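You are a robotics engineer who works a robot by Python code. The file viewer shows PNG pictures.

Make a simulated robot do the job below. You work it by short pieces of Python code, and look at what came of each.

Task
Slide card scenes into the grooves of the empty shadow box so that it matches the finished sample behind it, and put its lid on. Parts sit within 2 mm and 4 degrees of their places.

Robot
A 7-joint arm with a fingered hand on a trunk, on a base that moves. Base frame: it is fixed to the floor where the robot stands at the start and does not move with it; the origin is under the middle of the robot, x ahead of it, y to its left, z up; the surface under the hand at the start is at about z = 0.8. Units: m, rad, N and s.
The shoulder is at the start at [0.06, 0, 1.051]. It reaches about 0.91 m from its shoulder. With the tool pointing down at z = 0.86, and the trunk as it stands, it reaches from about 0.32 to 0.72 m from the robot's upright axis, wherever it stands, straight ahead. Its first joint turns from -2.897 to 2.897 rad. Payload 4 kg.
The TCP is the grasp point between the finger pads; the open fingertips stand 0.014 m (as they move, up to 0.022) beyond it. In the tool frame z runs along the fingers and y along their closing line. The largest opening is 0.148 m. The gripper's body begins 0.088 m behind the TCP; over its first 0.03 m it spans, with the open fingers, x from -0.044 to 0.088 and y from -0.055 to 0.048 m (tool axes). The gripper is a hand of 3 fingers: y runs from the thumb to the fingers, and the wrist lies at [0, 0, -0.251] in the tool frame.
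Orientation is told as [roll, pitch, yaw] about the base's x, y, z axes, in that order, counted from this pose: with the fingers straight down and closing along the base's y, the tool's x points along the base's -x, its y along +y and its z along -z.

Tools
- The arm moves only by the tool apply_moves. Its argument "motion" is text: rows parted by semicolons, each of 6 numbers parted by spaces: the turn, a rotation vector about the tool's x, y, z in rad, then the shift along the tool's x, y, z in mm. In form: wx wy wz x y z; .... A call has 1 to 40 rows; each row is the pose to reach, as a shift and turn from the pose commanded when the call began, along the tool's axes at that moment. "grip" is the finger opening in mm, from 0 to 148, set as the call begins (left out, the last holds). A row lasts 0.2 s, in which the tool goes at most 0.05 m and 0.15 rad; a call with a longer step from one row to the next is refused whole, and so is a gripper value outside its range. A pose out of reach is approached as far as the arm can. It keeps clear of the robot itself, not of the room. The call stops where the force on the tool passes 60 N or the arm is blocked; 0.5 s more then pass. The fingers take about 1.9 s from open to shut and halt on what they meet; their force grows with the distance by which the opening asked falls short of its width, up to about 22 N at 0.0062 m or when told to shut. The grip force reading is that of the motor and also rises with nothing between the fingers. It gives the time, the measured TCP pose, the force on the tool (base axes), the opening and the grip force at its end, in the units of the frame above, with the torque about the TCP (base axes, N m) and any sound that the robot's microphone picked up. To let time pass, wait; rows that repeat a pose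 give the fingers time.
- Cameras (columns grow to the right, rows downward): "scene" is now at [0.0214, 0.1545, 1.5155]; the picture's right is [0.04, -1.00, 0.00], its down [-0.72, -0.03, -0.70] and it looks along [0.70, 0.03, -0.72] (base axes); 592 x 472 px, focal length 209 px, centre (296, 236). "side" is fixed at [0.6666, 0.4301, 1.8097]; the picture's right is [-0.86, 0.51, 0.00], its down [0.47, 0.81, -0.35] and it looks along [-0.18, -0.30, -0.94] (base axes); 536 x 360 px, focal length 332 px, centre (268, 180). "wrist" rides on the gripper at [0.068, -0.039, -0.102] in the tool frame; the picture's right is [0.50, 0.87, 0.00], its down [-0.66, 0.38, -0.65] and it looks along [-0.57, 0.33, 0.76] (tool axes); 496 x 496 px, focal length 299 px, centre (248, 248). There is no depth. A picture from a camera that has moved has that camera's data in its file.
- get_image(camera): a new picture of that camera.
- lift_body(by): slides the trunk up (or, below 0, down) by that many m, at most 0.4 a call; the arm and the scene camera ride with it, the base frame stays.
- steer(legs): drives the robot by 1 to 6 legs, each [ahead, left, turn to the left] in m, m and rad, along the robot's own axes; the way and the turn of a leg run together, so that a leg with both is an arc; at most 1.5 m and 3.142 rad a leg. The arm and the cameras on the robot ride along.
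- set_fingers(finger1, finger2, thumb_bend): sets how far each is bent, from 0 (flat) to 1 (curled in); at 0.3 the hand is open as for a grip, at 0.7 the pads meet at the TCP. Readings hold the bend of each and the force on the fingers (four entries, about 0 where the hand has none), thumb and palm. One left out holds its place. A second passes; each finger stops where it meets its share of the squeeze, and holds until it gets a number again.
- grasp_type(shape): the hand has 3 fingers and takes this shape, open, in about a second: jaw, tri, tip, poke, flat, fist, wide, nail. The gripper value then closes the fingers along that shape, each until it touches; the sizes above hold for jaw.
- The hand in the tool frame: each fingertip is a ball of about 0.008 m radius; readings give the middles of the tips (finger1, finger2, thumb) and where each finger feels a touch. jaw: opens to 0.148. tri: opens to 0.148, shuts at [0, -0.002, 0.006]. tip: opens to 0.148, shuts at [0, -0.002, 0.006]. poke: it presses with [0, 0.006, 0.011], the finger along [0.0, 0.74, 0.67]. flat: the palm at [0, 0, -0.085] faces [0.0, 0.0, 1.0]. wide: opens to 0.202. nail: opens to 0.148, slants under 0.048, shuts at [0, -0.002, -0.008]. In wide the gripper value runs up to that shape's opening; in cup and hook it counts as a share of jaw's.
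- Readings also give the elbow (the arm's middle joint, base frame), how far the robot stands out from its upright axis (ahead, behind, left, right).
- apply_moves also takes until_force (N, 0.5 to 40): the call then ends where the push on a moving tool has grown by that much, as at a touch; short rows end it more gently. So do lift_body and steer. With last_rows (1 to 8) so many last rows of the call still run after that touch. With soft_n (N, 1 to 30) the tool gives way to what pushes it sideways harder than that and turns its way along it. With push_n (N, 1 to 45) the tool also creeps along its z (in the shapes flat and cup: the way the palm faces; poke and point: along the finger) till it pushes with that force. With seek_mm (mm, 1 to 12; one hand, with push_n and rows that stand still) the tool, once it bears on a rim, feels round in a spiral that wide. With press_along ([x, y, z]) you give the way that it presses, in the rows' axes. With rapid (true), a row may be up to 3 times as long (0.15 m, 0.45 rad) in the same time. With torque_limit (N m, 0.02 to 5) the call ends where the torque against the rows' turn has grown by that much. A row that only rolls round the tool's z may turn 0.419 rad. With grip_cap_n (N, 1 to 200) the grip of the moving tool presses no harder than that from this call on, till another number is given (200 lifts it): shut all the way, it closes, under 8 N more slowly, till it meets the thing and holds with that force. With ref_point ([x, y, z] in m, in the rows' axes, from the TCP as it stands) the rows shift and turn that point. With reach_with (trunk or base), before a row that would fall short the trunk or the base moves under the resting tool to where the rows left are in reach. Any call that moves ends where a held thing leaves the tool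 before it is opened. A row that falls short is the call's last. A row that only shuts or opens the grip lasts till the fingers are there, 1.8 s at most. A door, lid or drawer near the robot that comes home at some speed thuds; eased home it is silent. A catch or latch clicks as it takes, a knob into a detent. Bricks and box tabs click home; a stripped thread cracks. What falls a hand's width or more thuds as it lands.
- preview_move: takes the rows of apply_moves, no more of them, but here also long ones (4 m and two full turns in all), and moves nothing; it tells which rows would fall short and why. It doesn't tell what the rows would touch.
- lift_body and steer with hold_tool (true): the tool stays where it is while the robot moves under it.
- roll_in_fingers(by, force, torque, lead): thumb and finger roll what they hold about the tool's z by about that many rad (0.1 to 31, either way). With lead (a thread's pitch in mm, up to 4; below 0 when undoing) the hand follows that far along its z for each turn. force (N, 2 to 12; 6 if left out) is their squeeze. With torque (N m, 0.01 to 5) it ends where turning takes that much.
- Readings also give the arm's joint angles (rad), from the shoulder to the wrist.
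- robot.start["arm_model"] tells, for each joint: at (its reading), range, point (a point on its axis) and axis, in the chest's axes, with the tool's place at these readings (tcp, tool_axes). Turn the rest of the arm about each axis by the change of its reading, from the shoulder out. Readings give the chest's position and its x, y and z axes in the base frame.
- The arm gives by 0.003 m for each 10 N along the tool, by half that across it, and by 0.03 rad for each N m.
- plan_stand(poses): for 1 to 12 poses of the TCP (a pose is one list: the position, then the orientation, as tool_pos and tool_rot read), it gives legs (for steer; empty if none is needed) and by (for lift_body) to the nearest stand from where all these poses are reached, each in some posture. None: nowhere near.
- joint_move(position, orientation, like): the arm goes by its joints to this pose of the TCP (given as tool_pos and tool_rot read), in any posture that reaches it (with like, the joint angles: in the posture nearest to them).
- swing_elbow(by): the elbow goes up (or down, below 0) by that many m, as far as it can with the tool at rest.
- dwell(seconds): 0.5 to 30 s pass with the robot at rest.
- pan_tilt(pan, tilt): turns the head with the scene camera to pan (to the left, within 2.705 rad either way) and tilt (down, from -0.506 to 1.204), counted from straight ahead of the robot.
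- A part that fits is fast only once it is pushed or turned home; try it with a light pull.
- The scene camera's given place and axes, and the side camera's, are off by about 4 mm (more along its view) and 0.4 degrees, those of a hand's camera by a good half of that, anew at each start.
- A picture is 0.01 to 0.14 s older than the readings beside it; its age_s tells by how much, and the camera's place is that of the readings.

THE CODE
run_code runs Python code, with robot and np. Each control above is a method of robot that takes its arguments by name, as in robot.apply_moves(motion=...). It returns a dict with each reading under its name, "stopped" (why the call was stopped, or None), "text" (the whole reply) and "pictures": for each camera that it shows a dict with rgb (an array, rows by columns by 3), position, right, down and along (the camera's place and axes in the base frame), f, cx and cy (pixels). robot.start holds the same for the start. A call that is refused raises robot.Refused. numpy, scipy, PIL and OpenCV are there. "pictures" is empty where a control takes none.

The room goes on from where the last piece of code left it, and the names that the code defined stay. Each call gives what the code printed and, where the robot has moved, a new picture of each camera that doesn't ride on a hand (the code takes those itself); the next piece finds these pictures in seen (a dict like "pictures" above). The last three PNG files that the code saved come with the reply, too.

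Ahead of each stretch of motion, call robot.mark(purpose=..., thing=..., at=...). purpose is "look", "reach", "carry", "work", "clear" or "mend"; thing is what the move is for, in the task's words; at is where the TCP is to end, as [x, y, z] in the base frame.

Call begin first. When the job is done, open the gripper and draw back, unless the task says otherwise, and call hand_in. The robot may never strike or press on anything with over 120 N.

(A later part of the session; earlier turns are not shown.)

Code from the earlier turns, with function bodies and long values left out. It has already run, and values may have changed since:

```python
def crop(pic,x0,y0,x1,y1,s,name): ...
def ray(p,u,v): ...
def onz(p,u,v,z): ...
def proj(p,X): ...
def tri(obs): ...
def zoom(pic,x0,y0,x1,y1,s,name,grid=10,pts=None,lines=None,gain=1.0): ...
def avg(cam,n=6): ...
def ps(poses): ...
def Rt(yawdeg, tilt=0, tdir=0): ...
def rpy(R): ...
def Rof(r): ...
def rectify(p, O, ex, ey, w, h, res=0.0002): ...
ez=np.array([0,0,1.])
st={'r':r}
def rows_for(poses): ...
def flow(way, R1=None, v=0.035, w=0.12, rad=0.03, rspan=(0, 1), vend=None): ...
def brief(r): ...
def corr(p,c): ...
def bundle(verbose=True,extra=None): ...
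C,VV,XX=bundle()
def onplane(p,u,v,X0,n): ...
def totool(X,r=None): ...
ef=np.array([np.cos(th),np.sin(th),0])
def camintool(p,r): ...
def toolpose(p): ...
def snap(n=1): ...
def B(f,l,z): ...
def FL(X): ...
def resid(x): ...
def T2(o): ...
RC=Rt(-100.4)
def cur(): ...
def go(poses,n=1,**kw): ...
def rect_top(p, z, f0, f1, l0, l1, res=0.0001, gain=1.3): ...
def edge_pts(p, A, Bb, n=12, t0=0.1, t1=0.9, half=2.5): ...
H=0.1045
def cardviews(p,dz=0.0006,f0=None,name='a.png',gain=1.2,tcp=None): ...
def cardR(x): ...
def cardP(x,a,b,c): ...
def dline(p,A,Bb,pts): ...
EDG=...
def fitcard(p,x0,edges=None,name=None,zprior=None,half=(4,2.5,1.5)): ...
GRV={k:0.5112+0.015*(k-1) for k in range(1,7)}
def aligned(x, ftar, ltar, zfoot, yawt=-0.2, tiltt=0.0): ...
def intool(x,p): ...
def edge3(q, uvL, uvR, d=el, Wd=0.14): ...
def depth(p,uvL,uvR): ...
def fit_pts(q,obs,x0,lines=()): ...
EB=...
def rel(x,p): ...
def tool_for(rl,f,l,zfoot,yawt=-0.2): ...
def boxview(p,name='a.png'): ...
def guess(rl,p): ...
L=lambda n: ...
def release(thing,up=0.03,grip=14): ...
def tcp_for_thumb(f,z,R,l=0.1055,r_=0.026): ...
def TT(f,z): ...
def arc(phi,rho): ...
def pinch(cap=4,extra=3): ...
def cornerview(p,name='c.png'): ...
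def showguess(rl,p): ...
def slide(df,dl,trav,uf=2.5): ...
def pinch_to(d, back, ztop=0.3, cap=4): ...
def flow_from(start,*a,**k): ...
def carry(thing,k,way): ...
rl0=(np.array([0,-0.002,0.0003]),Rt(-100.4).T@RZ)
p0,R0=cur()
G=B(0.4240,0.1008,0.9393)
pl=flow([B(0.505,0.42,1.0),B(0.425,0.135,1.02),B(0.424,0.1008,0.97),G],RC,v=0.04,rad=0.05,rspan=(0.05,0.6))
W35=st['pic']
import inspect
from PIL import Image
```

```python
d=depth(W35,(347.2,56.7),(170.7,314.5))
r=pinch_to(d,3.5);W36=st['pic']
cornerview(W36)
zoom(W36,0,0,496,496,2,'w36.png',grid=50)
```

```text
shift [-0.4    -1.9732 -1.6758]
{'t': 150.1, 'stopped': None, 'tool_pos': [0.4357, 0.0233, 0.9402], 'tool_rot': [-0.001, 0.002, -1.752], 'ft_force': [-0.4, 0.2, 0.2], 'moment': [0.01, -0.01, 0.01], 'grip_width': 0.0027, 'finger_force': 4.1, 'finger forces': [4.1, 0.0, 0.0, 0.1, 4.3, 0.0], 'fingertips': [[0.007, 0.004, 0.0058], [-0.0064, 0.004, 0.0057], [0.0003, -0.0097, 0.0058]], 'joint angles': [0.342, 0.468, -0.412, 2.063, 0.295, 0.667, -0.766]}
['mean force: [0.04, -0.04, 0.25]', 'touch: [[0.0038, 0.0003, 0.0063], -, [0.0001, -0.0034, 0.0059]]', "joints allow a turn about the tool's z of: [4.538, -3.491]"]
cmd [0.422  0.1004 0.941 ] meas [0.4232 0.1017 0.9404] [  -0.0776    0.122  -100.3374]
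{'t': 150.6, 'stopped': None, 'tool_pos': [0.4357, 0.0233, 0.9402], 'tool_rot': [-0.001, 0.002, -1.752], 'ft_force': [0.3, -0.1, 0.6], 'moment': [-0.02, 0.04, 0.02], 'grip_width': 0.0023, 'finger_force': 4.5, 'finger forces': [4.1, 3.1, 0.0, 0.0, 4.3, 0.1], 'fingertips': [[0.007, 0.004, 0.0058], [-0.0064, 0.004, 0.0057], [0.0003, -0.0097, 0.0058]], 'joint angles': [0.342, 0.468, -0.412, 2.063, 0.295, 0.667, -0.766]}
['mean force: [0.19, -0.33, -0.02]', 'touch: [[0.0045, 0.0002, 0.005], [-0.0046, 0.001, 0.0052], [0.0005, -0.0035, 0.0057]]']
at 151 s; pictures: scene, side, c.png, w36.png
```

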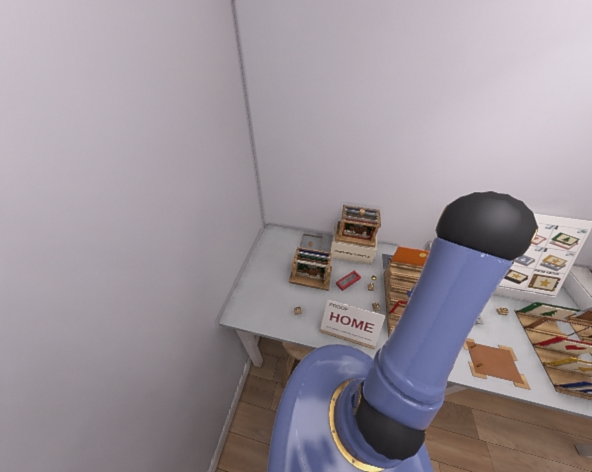

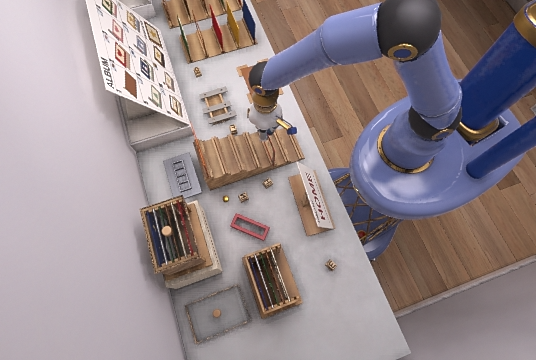

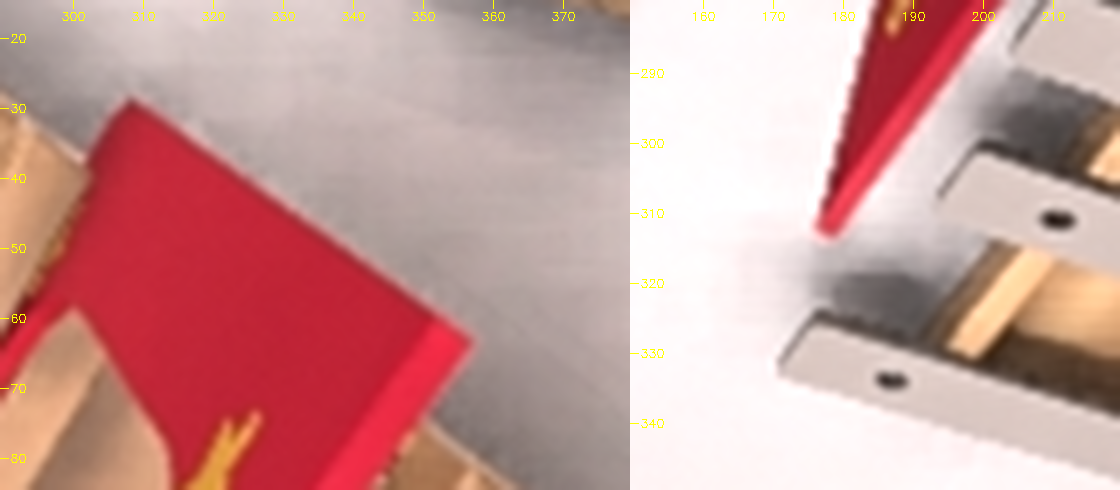

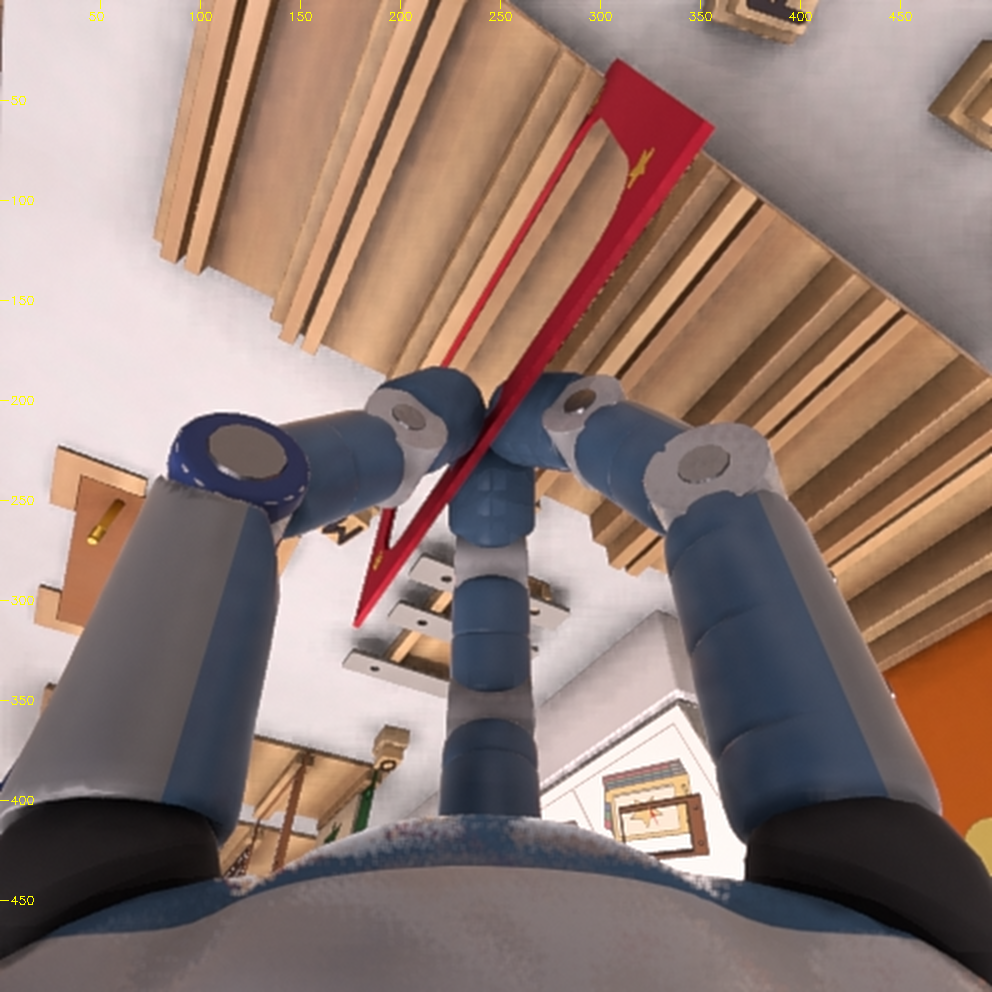

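```python
print(depth(W36,(357.0,63.3),(178.8,314.0)))
print(EDG,EB)
x=fitcard(W36,guess(rl0,W36),name='a.png')
```

```text
[-0.1775 -2.2054  0.4149]
{'topbackL': ((0.001, 0.07, 0), (0.001, -0.07, 0), 0.02, 0.33), 'topbackR': ((0.001, 0.07, 0), (0.001, -0.07, 0), 0.72, 0.96), 'left': ((-0.001, 0.07, 0), (-0.001, 0.07, -0.1045), 0.05, 0.85), 'right': ((-0.001, -0.07, 0), (-0.001, -0.07, -0.1045), 0.08, 0.45), 'bottom': ((-0.001, 0.07, -0.1045), (-0.001, -0.07, -0.1045), 0.06, 0.7)} {'topbackL': ((0.001, 0.07, 0), (0.001, -0.07, 0), 0.02, 0.33), 'topbackR': ((0.001, 0.07, 0), (0.001, -0.07, 0), 0.72, 0.96), 'left': ((-0.001, 0.07, 0), (-0.001, 0.07, -0.1045), 0.15, 0.85), 'right': ((-0.001, -0.07, 0), (-0.001, -0.07, -0.1045), 0.05, 0.4), 'bottom': ((-0.001, 0.07, -0.1045), (-0.001, -0.07, -0.1045), 0.06, 0.7)}
card top [0.4189 0.1017 0.9398] yaw,tilt,roll [-0.2248 -2.2186  0.532 ] sd [0.1048 0.0521 0.3132 0.0387 0.0488 0.0617] {'topbackL': 0.38, 'topbackR': 0.03, 'left': 0.03, 'right': 0.17, 'bottom': 0.09}
 foot L [0.4232 0.1726 0.836 ] foot R [0.4227 0.0326 0.8347]
at 151 s; pictures: a.png
```

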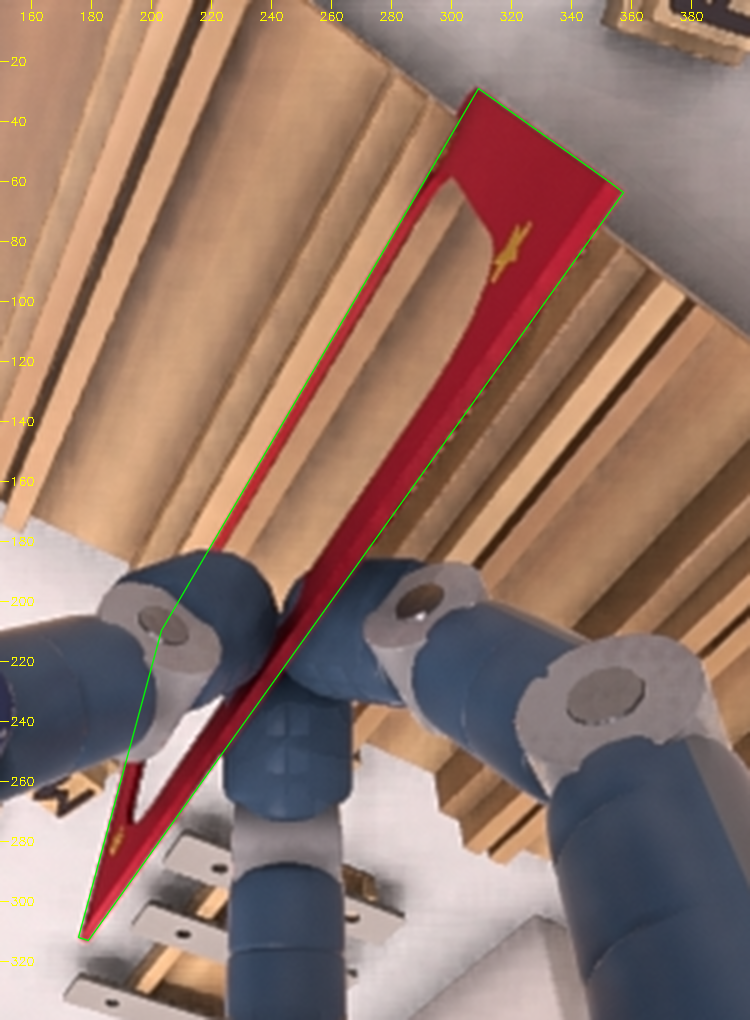

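```python
p0,R0=cur();thing="red card scene"
robot.mark(purpose="carry",thing=thing,at=B(GRV[1]+0.002,0.4905,0.932).tolist())
pre=[(p0+a*ez+b*ef,R0) for a,b in ((0.0015,0.001),(0.005,0.002),(0.009,0.0025),(0.014,0.0028))]
pT=B(GRV[1]+0.0015,0.4905,1.044)
pl=pre+flow_from(pre[-1],[B(0.425,0.101,1.062),B(0.47,0.33,1.06),pT],Rt(-100.6),v=0.024,rad=0.06,rspan=(0.2,0.9))
print(len(pl),robot.preview_move(motion=rows_for(pl))['text'].split('\n')[0])
r=go(pl,n=4);W37=st['pic']
g=showguess(rl0,W37)
zoom(W37,0,0,496,496,2,'w.png',grid=50)
x=fitcard(W37,g,edges=EB,zprior=0.001,half=(5,3,2,1.5),name='b.png')
boxview(W37)
```

```text
27 every row is in reach
{'t': 156.4, 'stopped': None, 'tool_pos': [0.594, 0.3911, 1.0436], 'tool_rot': [-0.001, 0.0, -1.752], 'ft_force': [-0.2, 0.0, 0.0], 'moment': [0.02, -0.03, -0.03], 'grip_width': 0.0021, 'finger_force': 3.9, 'finger forces': [4.1, 0.0, 0.0, 0.0, 3.8, 0.1], 'fingertips': [[0.007, 0.004, 0.0058], [-0.0069, 0.0049, 0.005], [0.0003, -0.0097, 0.0058]], 'joint angles': [-0.396, 0.468, -0.208, 1.628, 0.105, 1.058, 0.34]}
['touch: [[0.0028, 0.0011, 0.006], -, [0.0, -0.004, 0.0067]]', "joints allow a turn about the tool's z of: [3.316, -4.189]"]
cmd [0.5127 0.4905 1.044 ] meas [0.5136 0.492  1.0436] [  -0.0135   -0.0691 -100.336 ]
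rigid [0.5116 0.4921 1.0434] [ 0.064   0.0135 -0.0691] [0.5115 0.562  0.9388] [0.5117 0.422  0.939 ]
card top [0.514  0.492  1.0363] yaw,tilt,roll [-0.5503  0.9628  0.5083] sd [0.1836 0.0717 0.5216 0.0715 0.0943 0.0783] {'topbackL': 0.64, 'topbackR': 0.59, 'left': 0.04, 'right': 1.08, 'bottom': 1.15}
 foot L [0.513  0.563  0.9325] foot R [0.5116 0.423  0.9312]
at 156 s; pictures: scene, side, w.png, b.png, a.png
```

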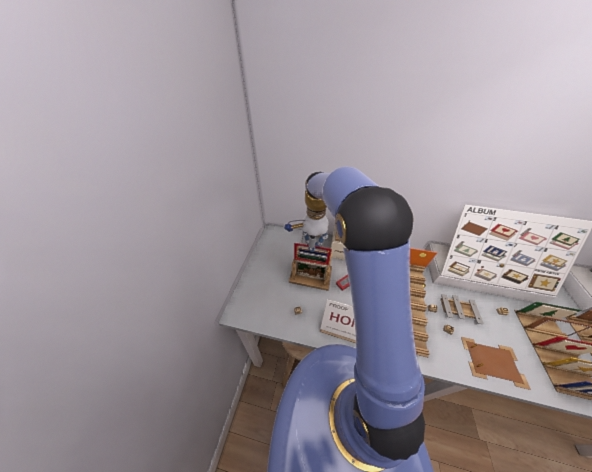

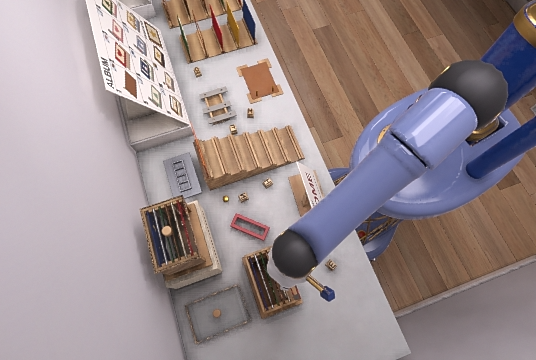

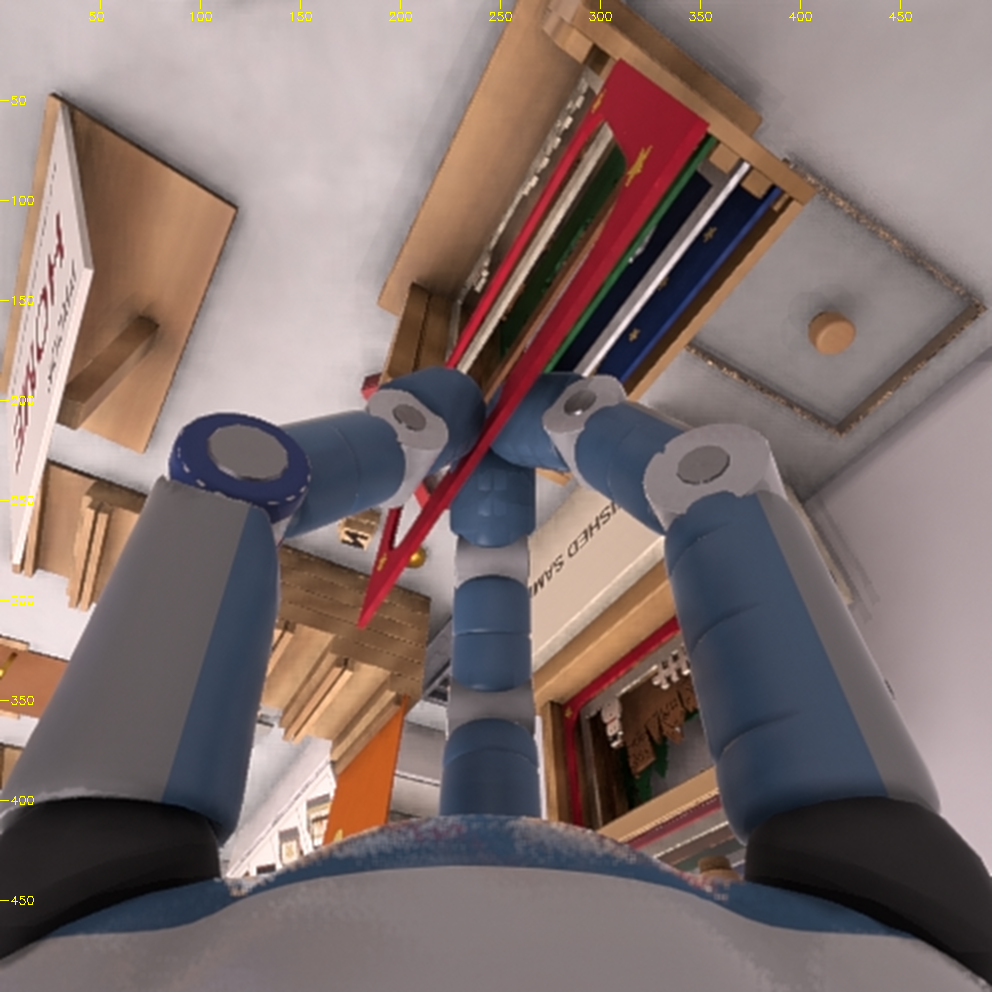

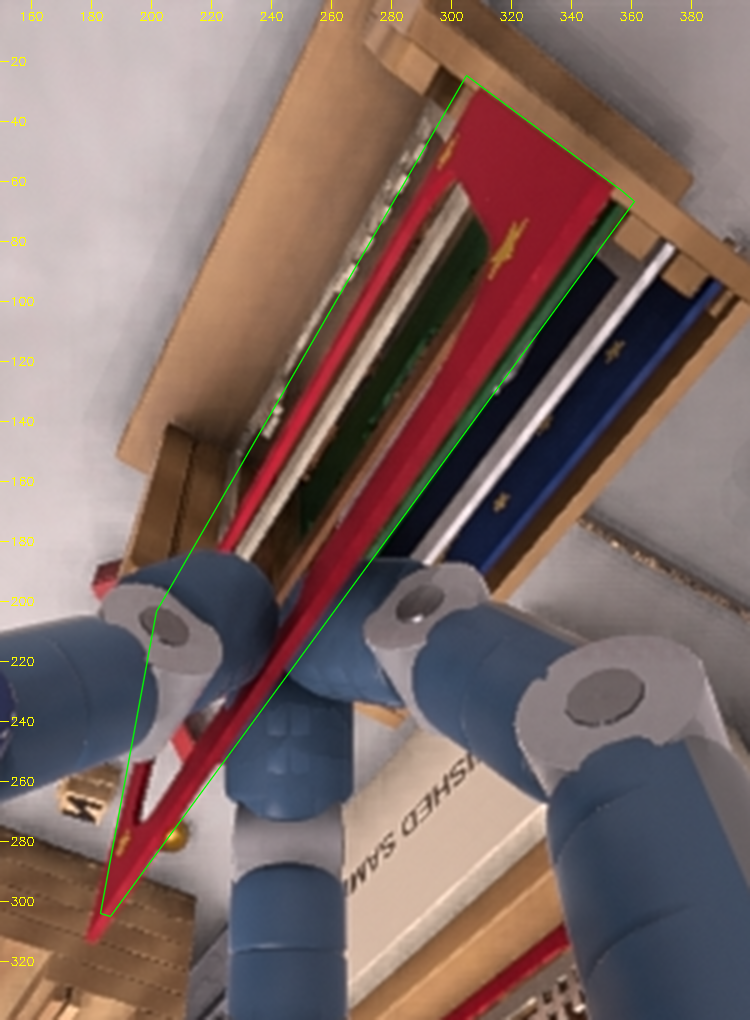

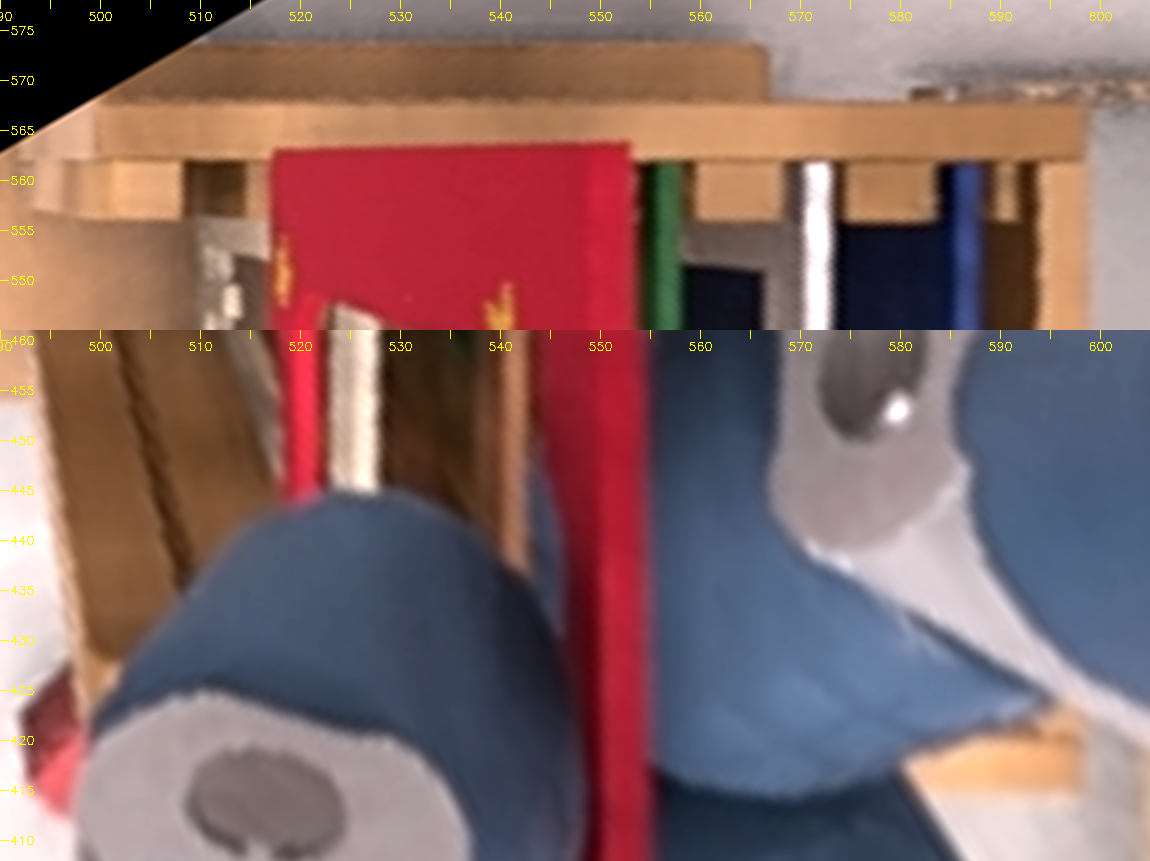

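```python
cornerview(W37)
zoom(W37,200,140,270,220,10,'b.png',grid=10)
zoom(W37,285,15,335,75,14,'d.png',grid=5)
```

```text
at 156 s; pictures: c.png, b.png, d.png
```

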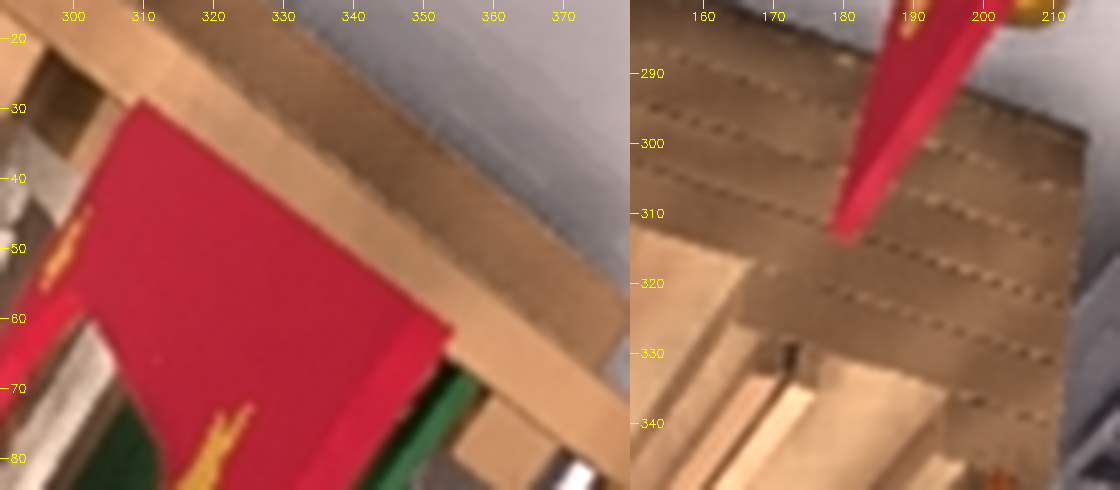

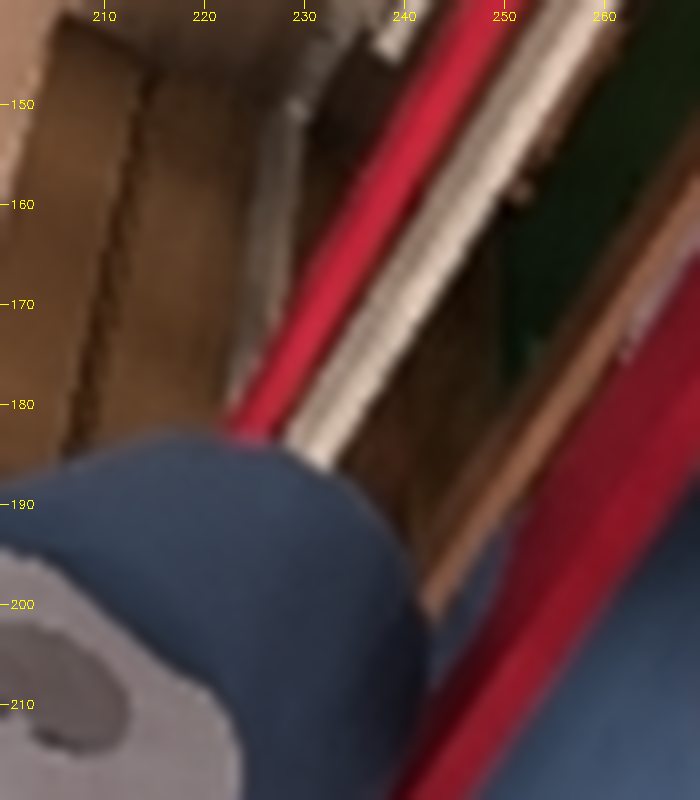

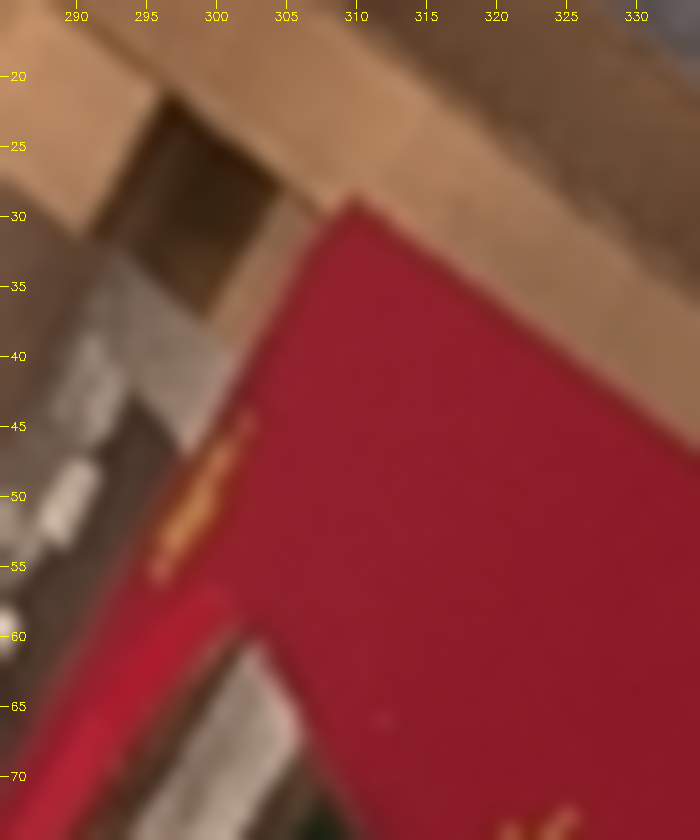

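```python
q=corr(W37,C[0])
x1=fit_pts(q,[((0.001,0.07,0),(354.5,61.5)),((0.001,-0.07,0),(181.0,314.5)),((-0.001,0.07,-H),(309.7,28.2))],g,lines=[((-0.001,0.07,-H),(-0.001,-0.07,-H),[(222.2,181.5),(244.8,140),(297.8,46.5)])])
x=fitcard(W37,x1,edges=EB,zprior=0.001,half=(1.5,1.2),name='b.png')
rlr=rel(x,W37);print(rlr)
```

```text
top [0.5103 0.4919 1.0436] [ 0.7405 -2.7643  0.5098] [ 0.2  0.1 -0.3 -0.2 -0.8 -0.4 -0.1  0.6  0.5]
   topL [0.5094 0.5619 1.0442]
   topR [0.5113 0.4219 1.043 ]
   footL [0.5144 0.5629 0.9398]
   footR [0.5163 0.4229 0.9386]
card top [0.5109 0.4919 1.0423] yaw,tilt,roll [ 0.6732 -2.6159  0.5449] sd [0.1044 0.0669 0.3429 0.0442 0.0658 0.0727] {'topbackL': 0.08, 'topbackR': 0.24, 'left': 0.03, 'right': 0.09, 'bottom': 0.75}
 foot L [0.5148 0.563  0.9386] foot R [0.5165 0.423  0.9373]
(array([-0.0002, -0.0027,  0.0013]), array([[ 0.0106,  0.9999, -0.0112],
       [ 0.9989, -0.0111, -0.0458],
       [-0.0459, -0.0107, -0.9989]]))
at 156 s; pictures: b.png
```

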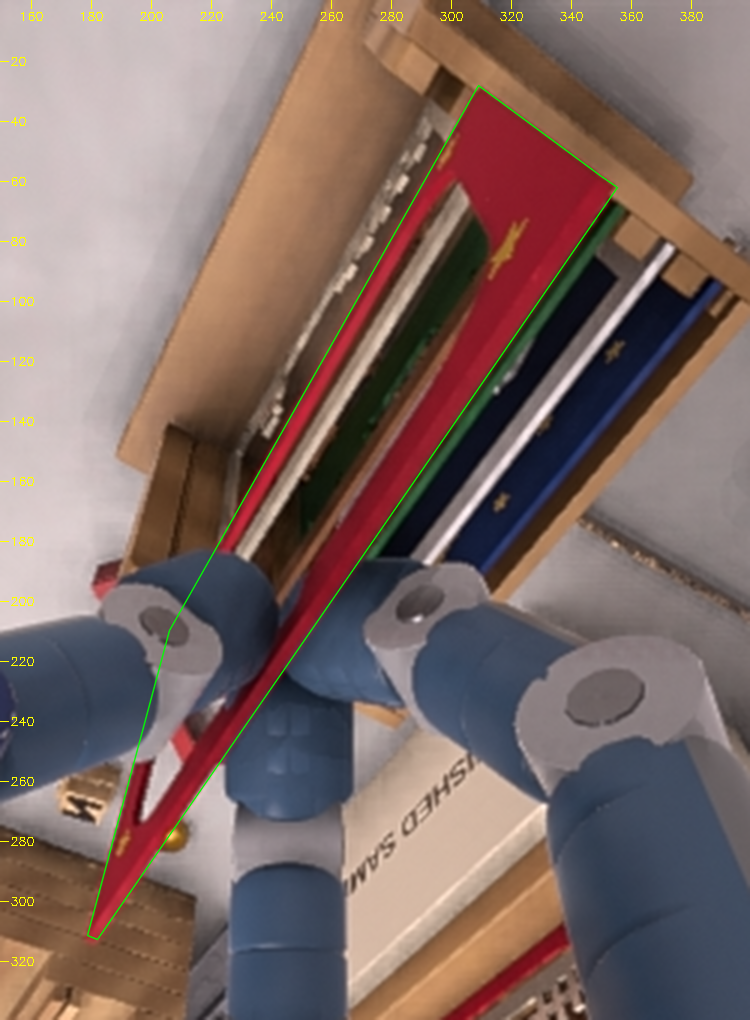

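```python
pT,RT=aligned(x,0.5114,0.4912,0.9262,yawt=-0.25)
print(FL(pT),np.degrees(rpy(RT)))
pl=flow([pT],RT,v=0.007,w=0.02)
print(len(pl),robot.preview_move(motion=rows_for(pl))['text'].split('\n')[0])
r=go(pl,n=4);W38=st['pic']
g=showguess(rlr,W38)
x=fitcard(W38,g,edges=EB,zprior=0.001,half=(2,1.5,1.2),name='b.png')
boxview(W38)
```

```text
[0.5132 0.4898 1.0323] [  -2.6073   -0.5847 -101.5224]
4 every row is in reach
{'t': 157.5, 'stopped': None, 'tool_pos': [0.593, 0.3908, 1.0316], 'tool_rot': [-0.045, -0.012, -1.769], 'ft_force': [0.0, -0.3, -0.6], 'moment': [-0.01, 0.01, 0.01], 'grip_width': 0.0021, 'finger_force': 4.3, 'finger forces': [4.2, 0.0, 0.0, 0.0, 3.8, 0.0], 'fingertips': [[0.007, 0.004, 0.0058], [-0.0069, 0.0049, 0.005], [0.0003, -0.0097, 0.0058]], 'joint angles': [-0.382, 0.511, -0.204, 1.597, 0.119, 1.093, 0.342]}
['touch: [[0.0031, 0.0006, 0.0057], -, [0.0001, -0.0037, 0.0059]]', "joints allow a turn about the tool's z of: [3.316, -4.189]"]
cmd [0.5132 0.4898 1.0323] meas [0.5126 0.4906 1.0322] [  -2.6295   -0.6793 -101.3889]
rigid [0.5096 0.4897 1.0316] [-0.3835  0.0063 -0.0375] [0.5101 0.5596 0.9271] [0.5092 0.4196 0.9271]
card top [0.5096 0.4899 1.0316] yaw,tilt,roll [-0.3895 -0.1448 -0.2031] sd [0.0958 0.1695 0.3569 0.0579 0.0578 0.1539] {'topbackL': 0.12, 'topbackR': 0.2, 'left': 0.63, 'right': 0.64, 'bottom': 0.59}
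 foot L [0.5103 0.5595 0.9268] foot R [0.5094 0.4195 0.9273]
at 158 s; pictures: scene, side, b.png, a.png
```

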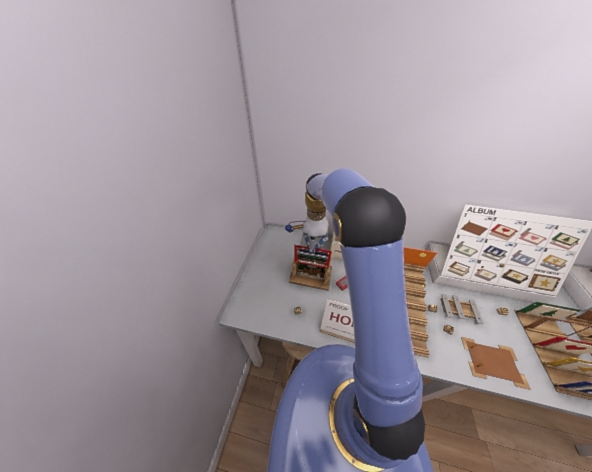

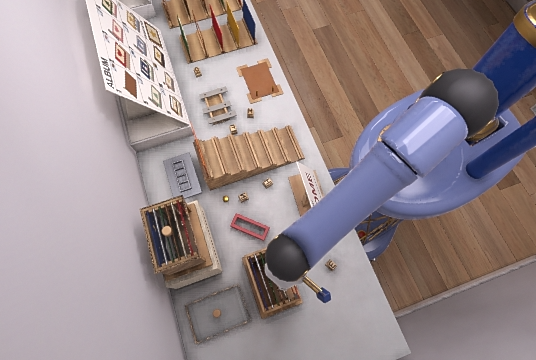

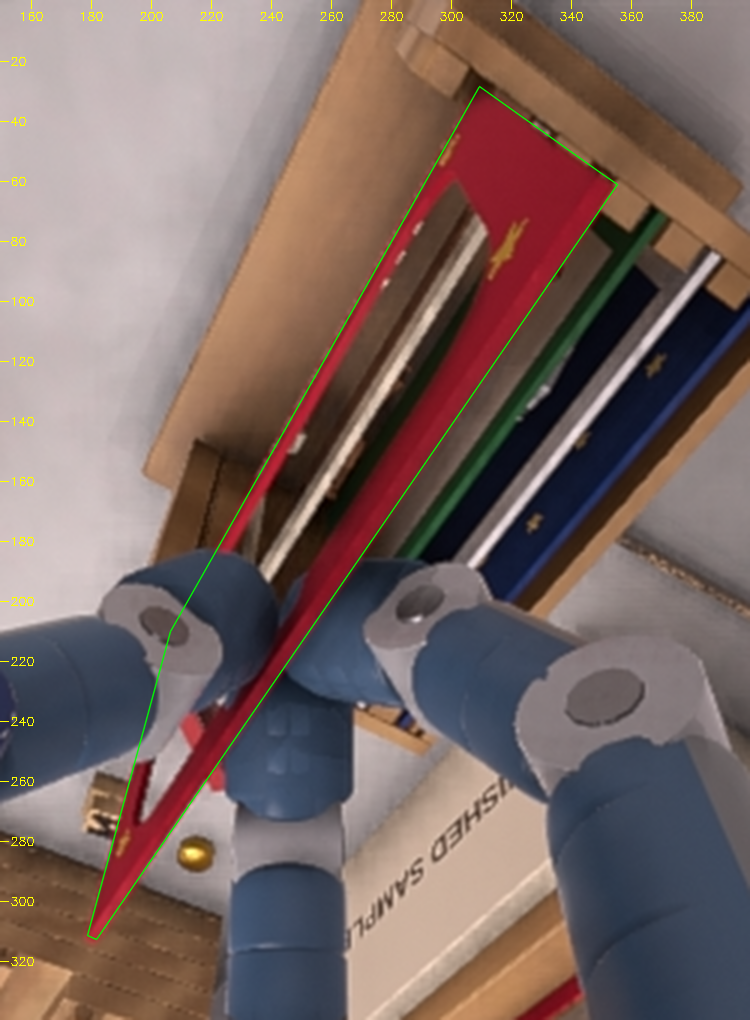

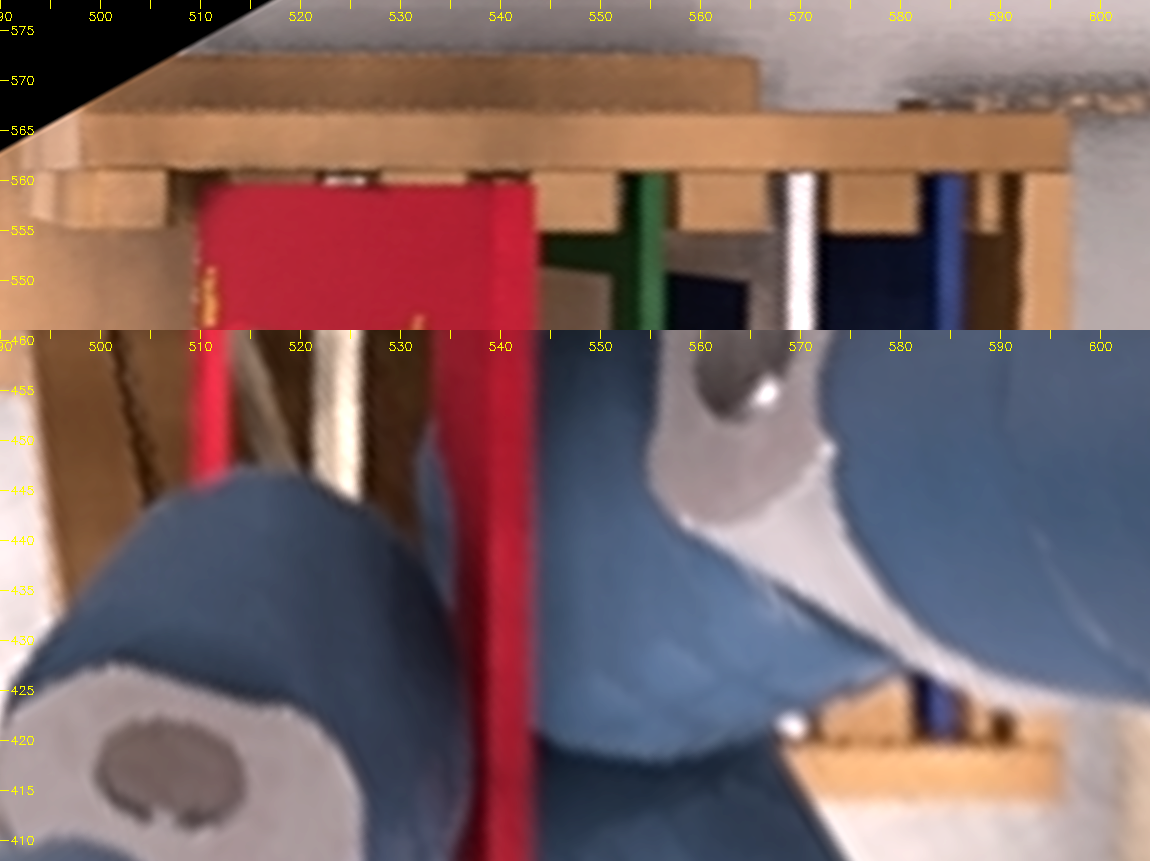

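```python
robot.mark(purpose="work",thing="red card scene",at=B(0.5125,0.4905,0.937).tolist())
r=slide(-0.0004,0.0006,0.0948,uf=3.5);W39=st['pic']
boxview(W39);zoom(W39,0,0,496,496,2,'w.png',grid=50)
```

```text
{'t': 162.1, 'stopped': None, 'tool_pos': [0.5934, 0.3896, 0.9383], 'tool_rot': [-0.045, -0.012, -1.769], 'ft_force': [0.5, 0.3, 0.2], 'moment': [0.04, -0.02, 0.01], 'grip_width': 0.0024, 'finger_force': 3.7, 'finger forces': [0.0, 0.1, 0.0, 0.0, 3.7, 0.0], 'fingertips': [[0.0059, 0.0052, 0.0061], [-0.0069, 0.0049, 0.005], [0.0003, -0.0097, 0.0058]], 'joint angles': [-0.363, 0.654, -0.176, 1.681, 0.15, 0.866, 0.319]}
['touch: [-, -, [-0.0001, -0.0045, 0.0063]]', "joints allow a turn about the tool's z of: [3.316, -4.189]"]
cmd [0.5128 0.4904 0.9375] meas [0.5133 0.4906 0.9378] [  -2.5851   -0.6696 -101.3263]
at 162 s; pictures: scene, side, a.png, w.png
```

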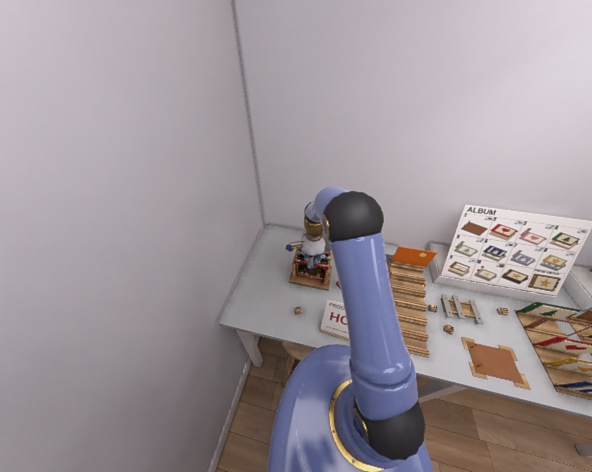

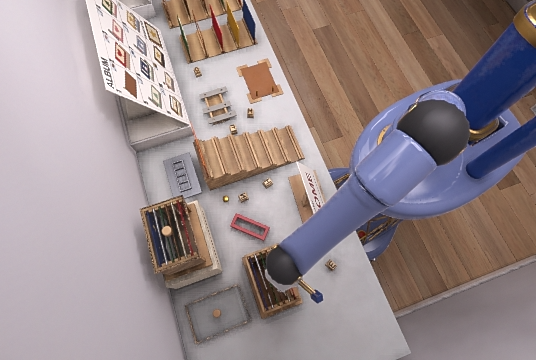

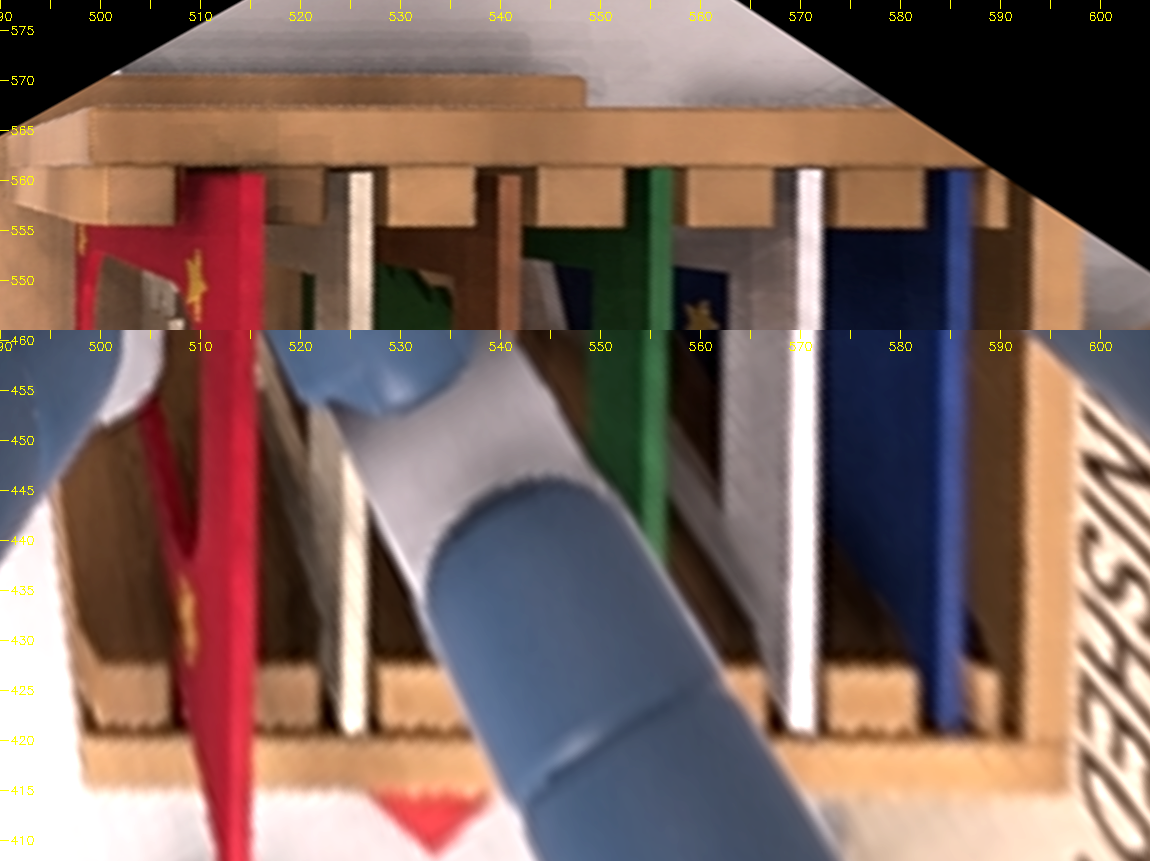

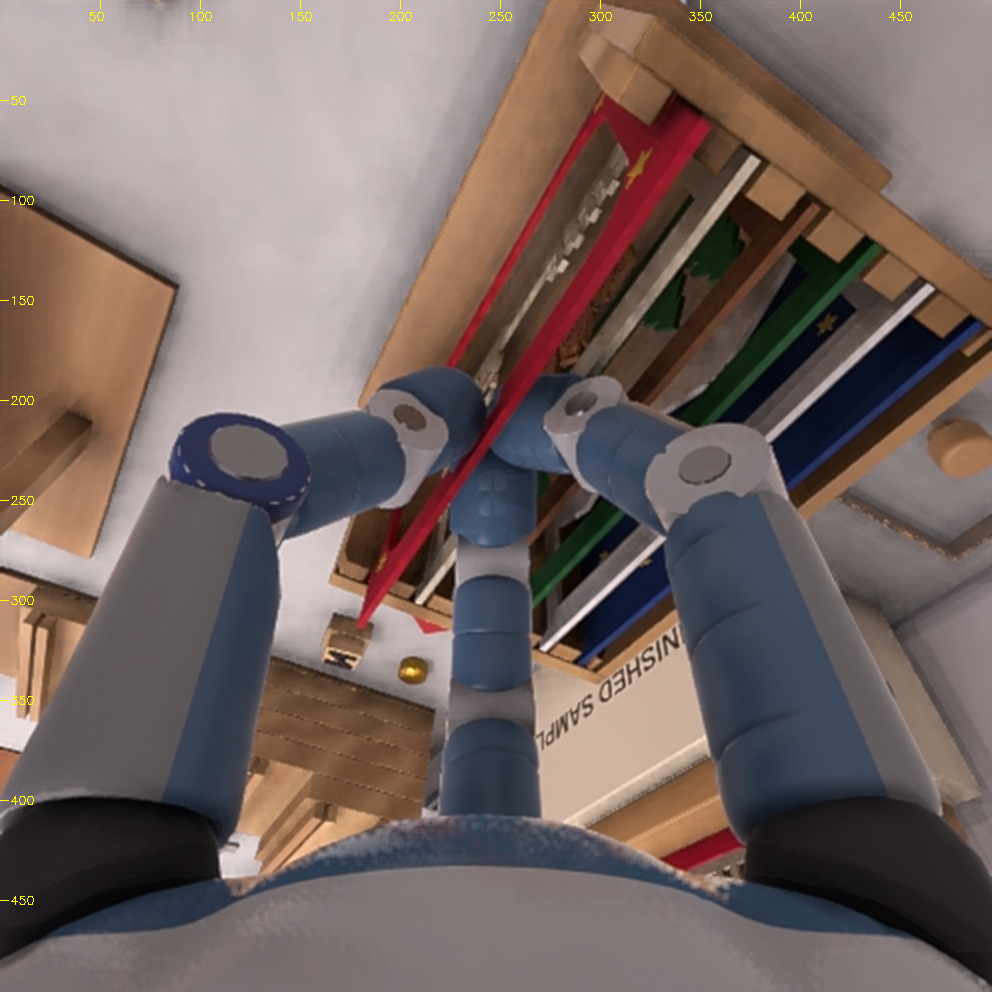

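```python
r=release("red card scene");W40=snap(4)
boxview(W40);zoom(W40,0,0,496,496,2,'w.png',grid=50)
```

```text
{'t': 164.3, 'stopped': None, 'tool_pos': [0.5925, 0.3916, 0.9667], 'tool_rot': [-0.041, -0.009, -1.769], 'ft_force': [0.3, -0.7, -0.2], 'moment': [-0.01, -0.01, -0.02], 'grip_width': 0.013, 'finger_force': 0.1, 'finger forces': [0.0, 0.1, 0.0, 0.0, 0.1, 0.0], 'fingertips': [[0.0121, 0.0076, 0.0061], [-0.013, 0.0068, 0.0049], [-0.0003, -0.0144, 0.0061]], 'joint angles': [-0.37, 0.6, -0.183, 1.669, 0.138, 0.929, 0.33]}
["joints allow a turn about the tool's z of: [3.316, -4.189]"]
cmd [0.5128 0.4904 0.9675] meas [0.5122 0.4917 0.967 ] [  -2.4525   -0.6338 -101.2843]
at 164 s; pictures: scene, side, a.png, w.png
```

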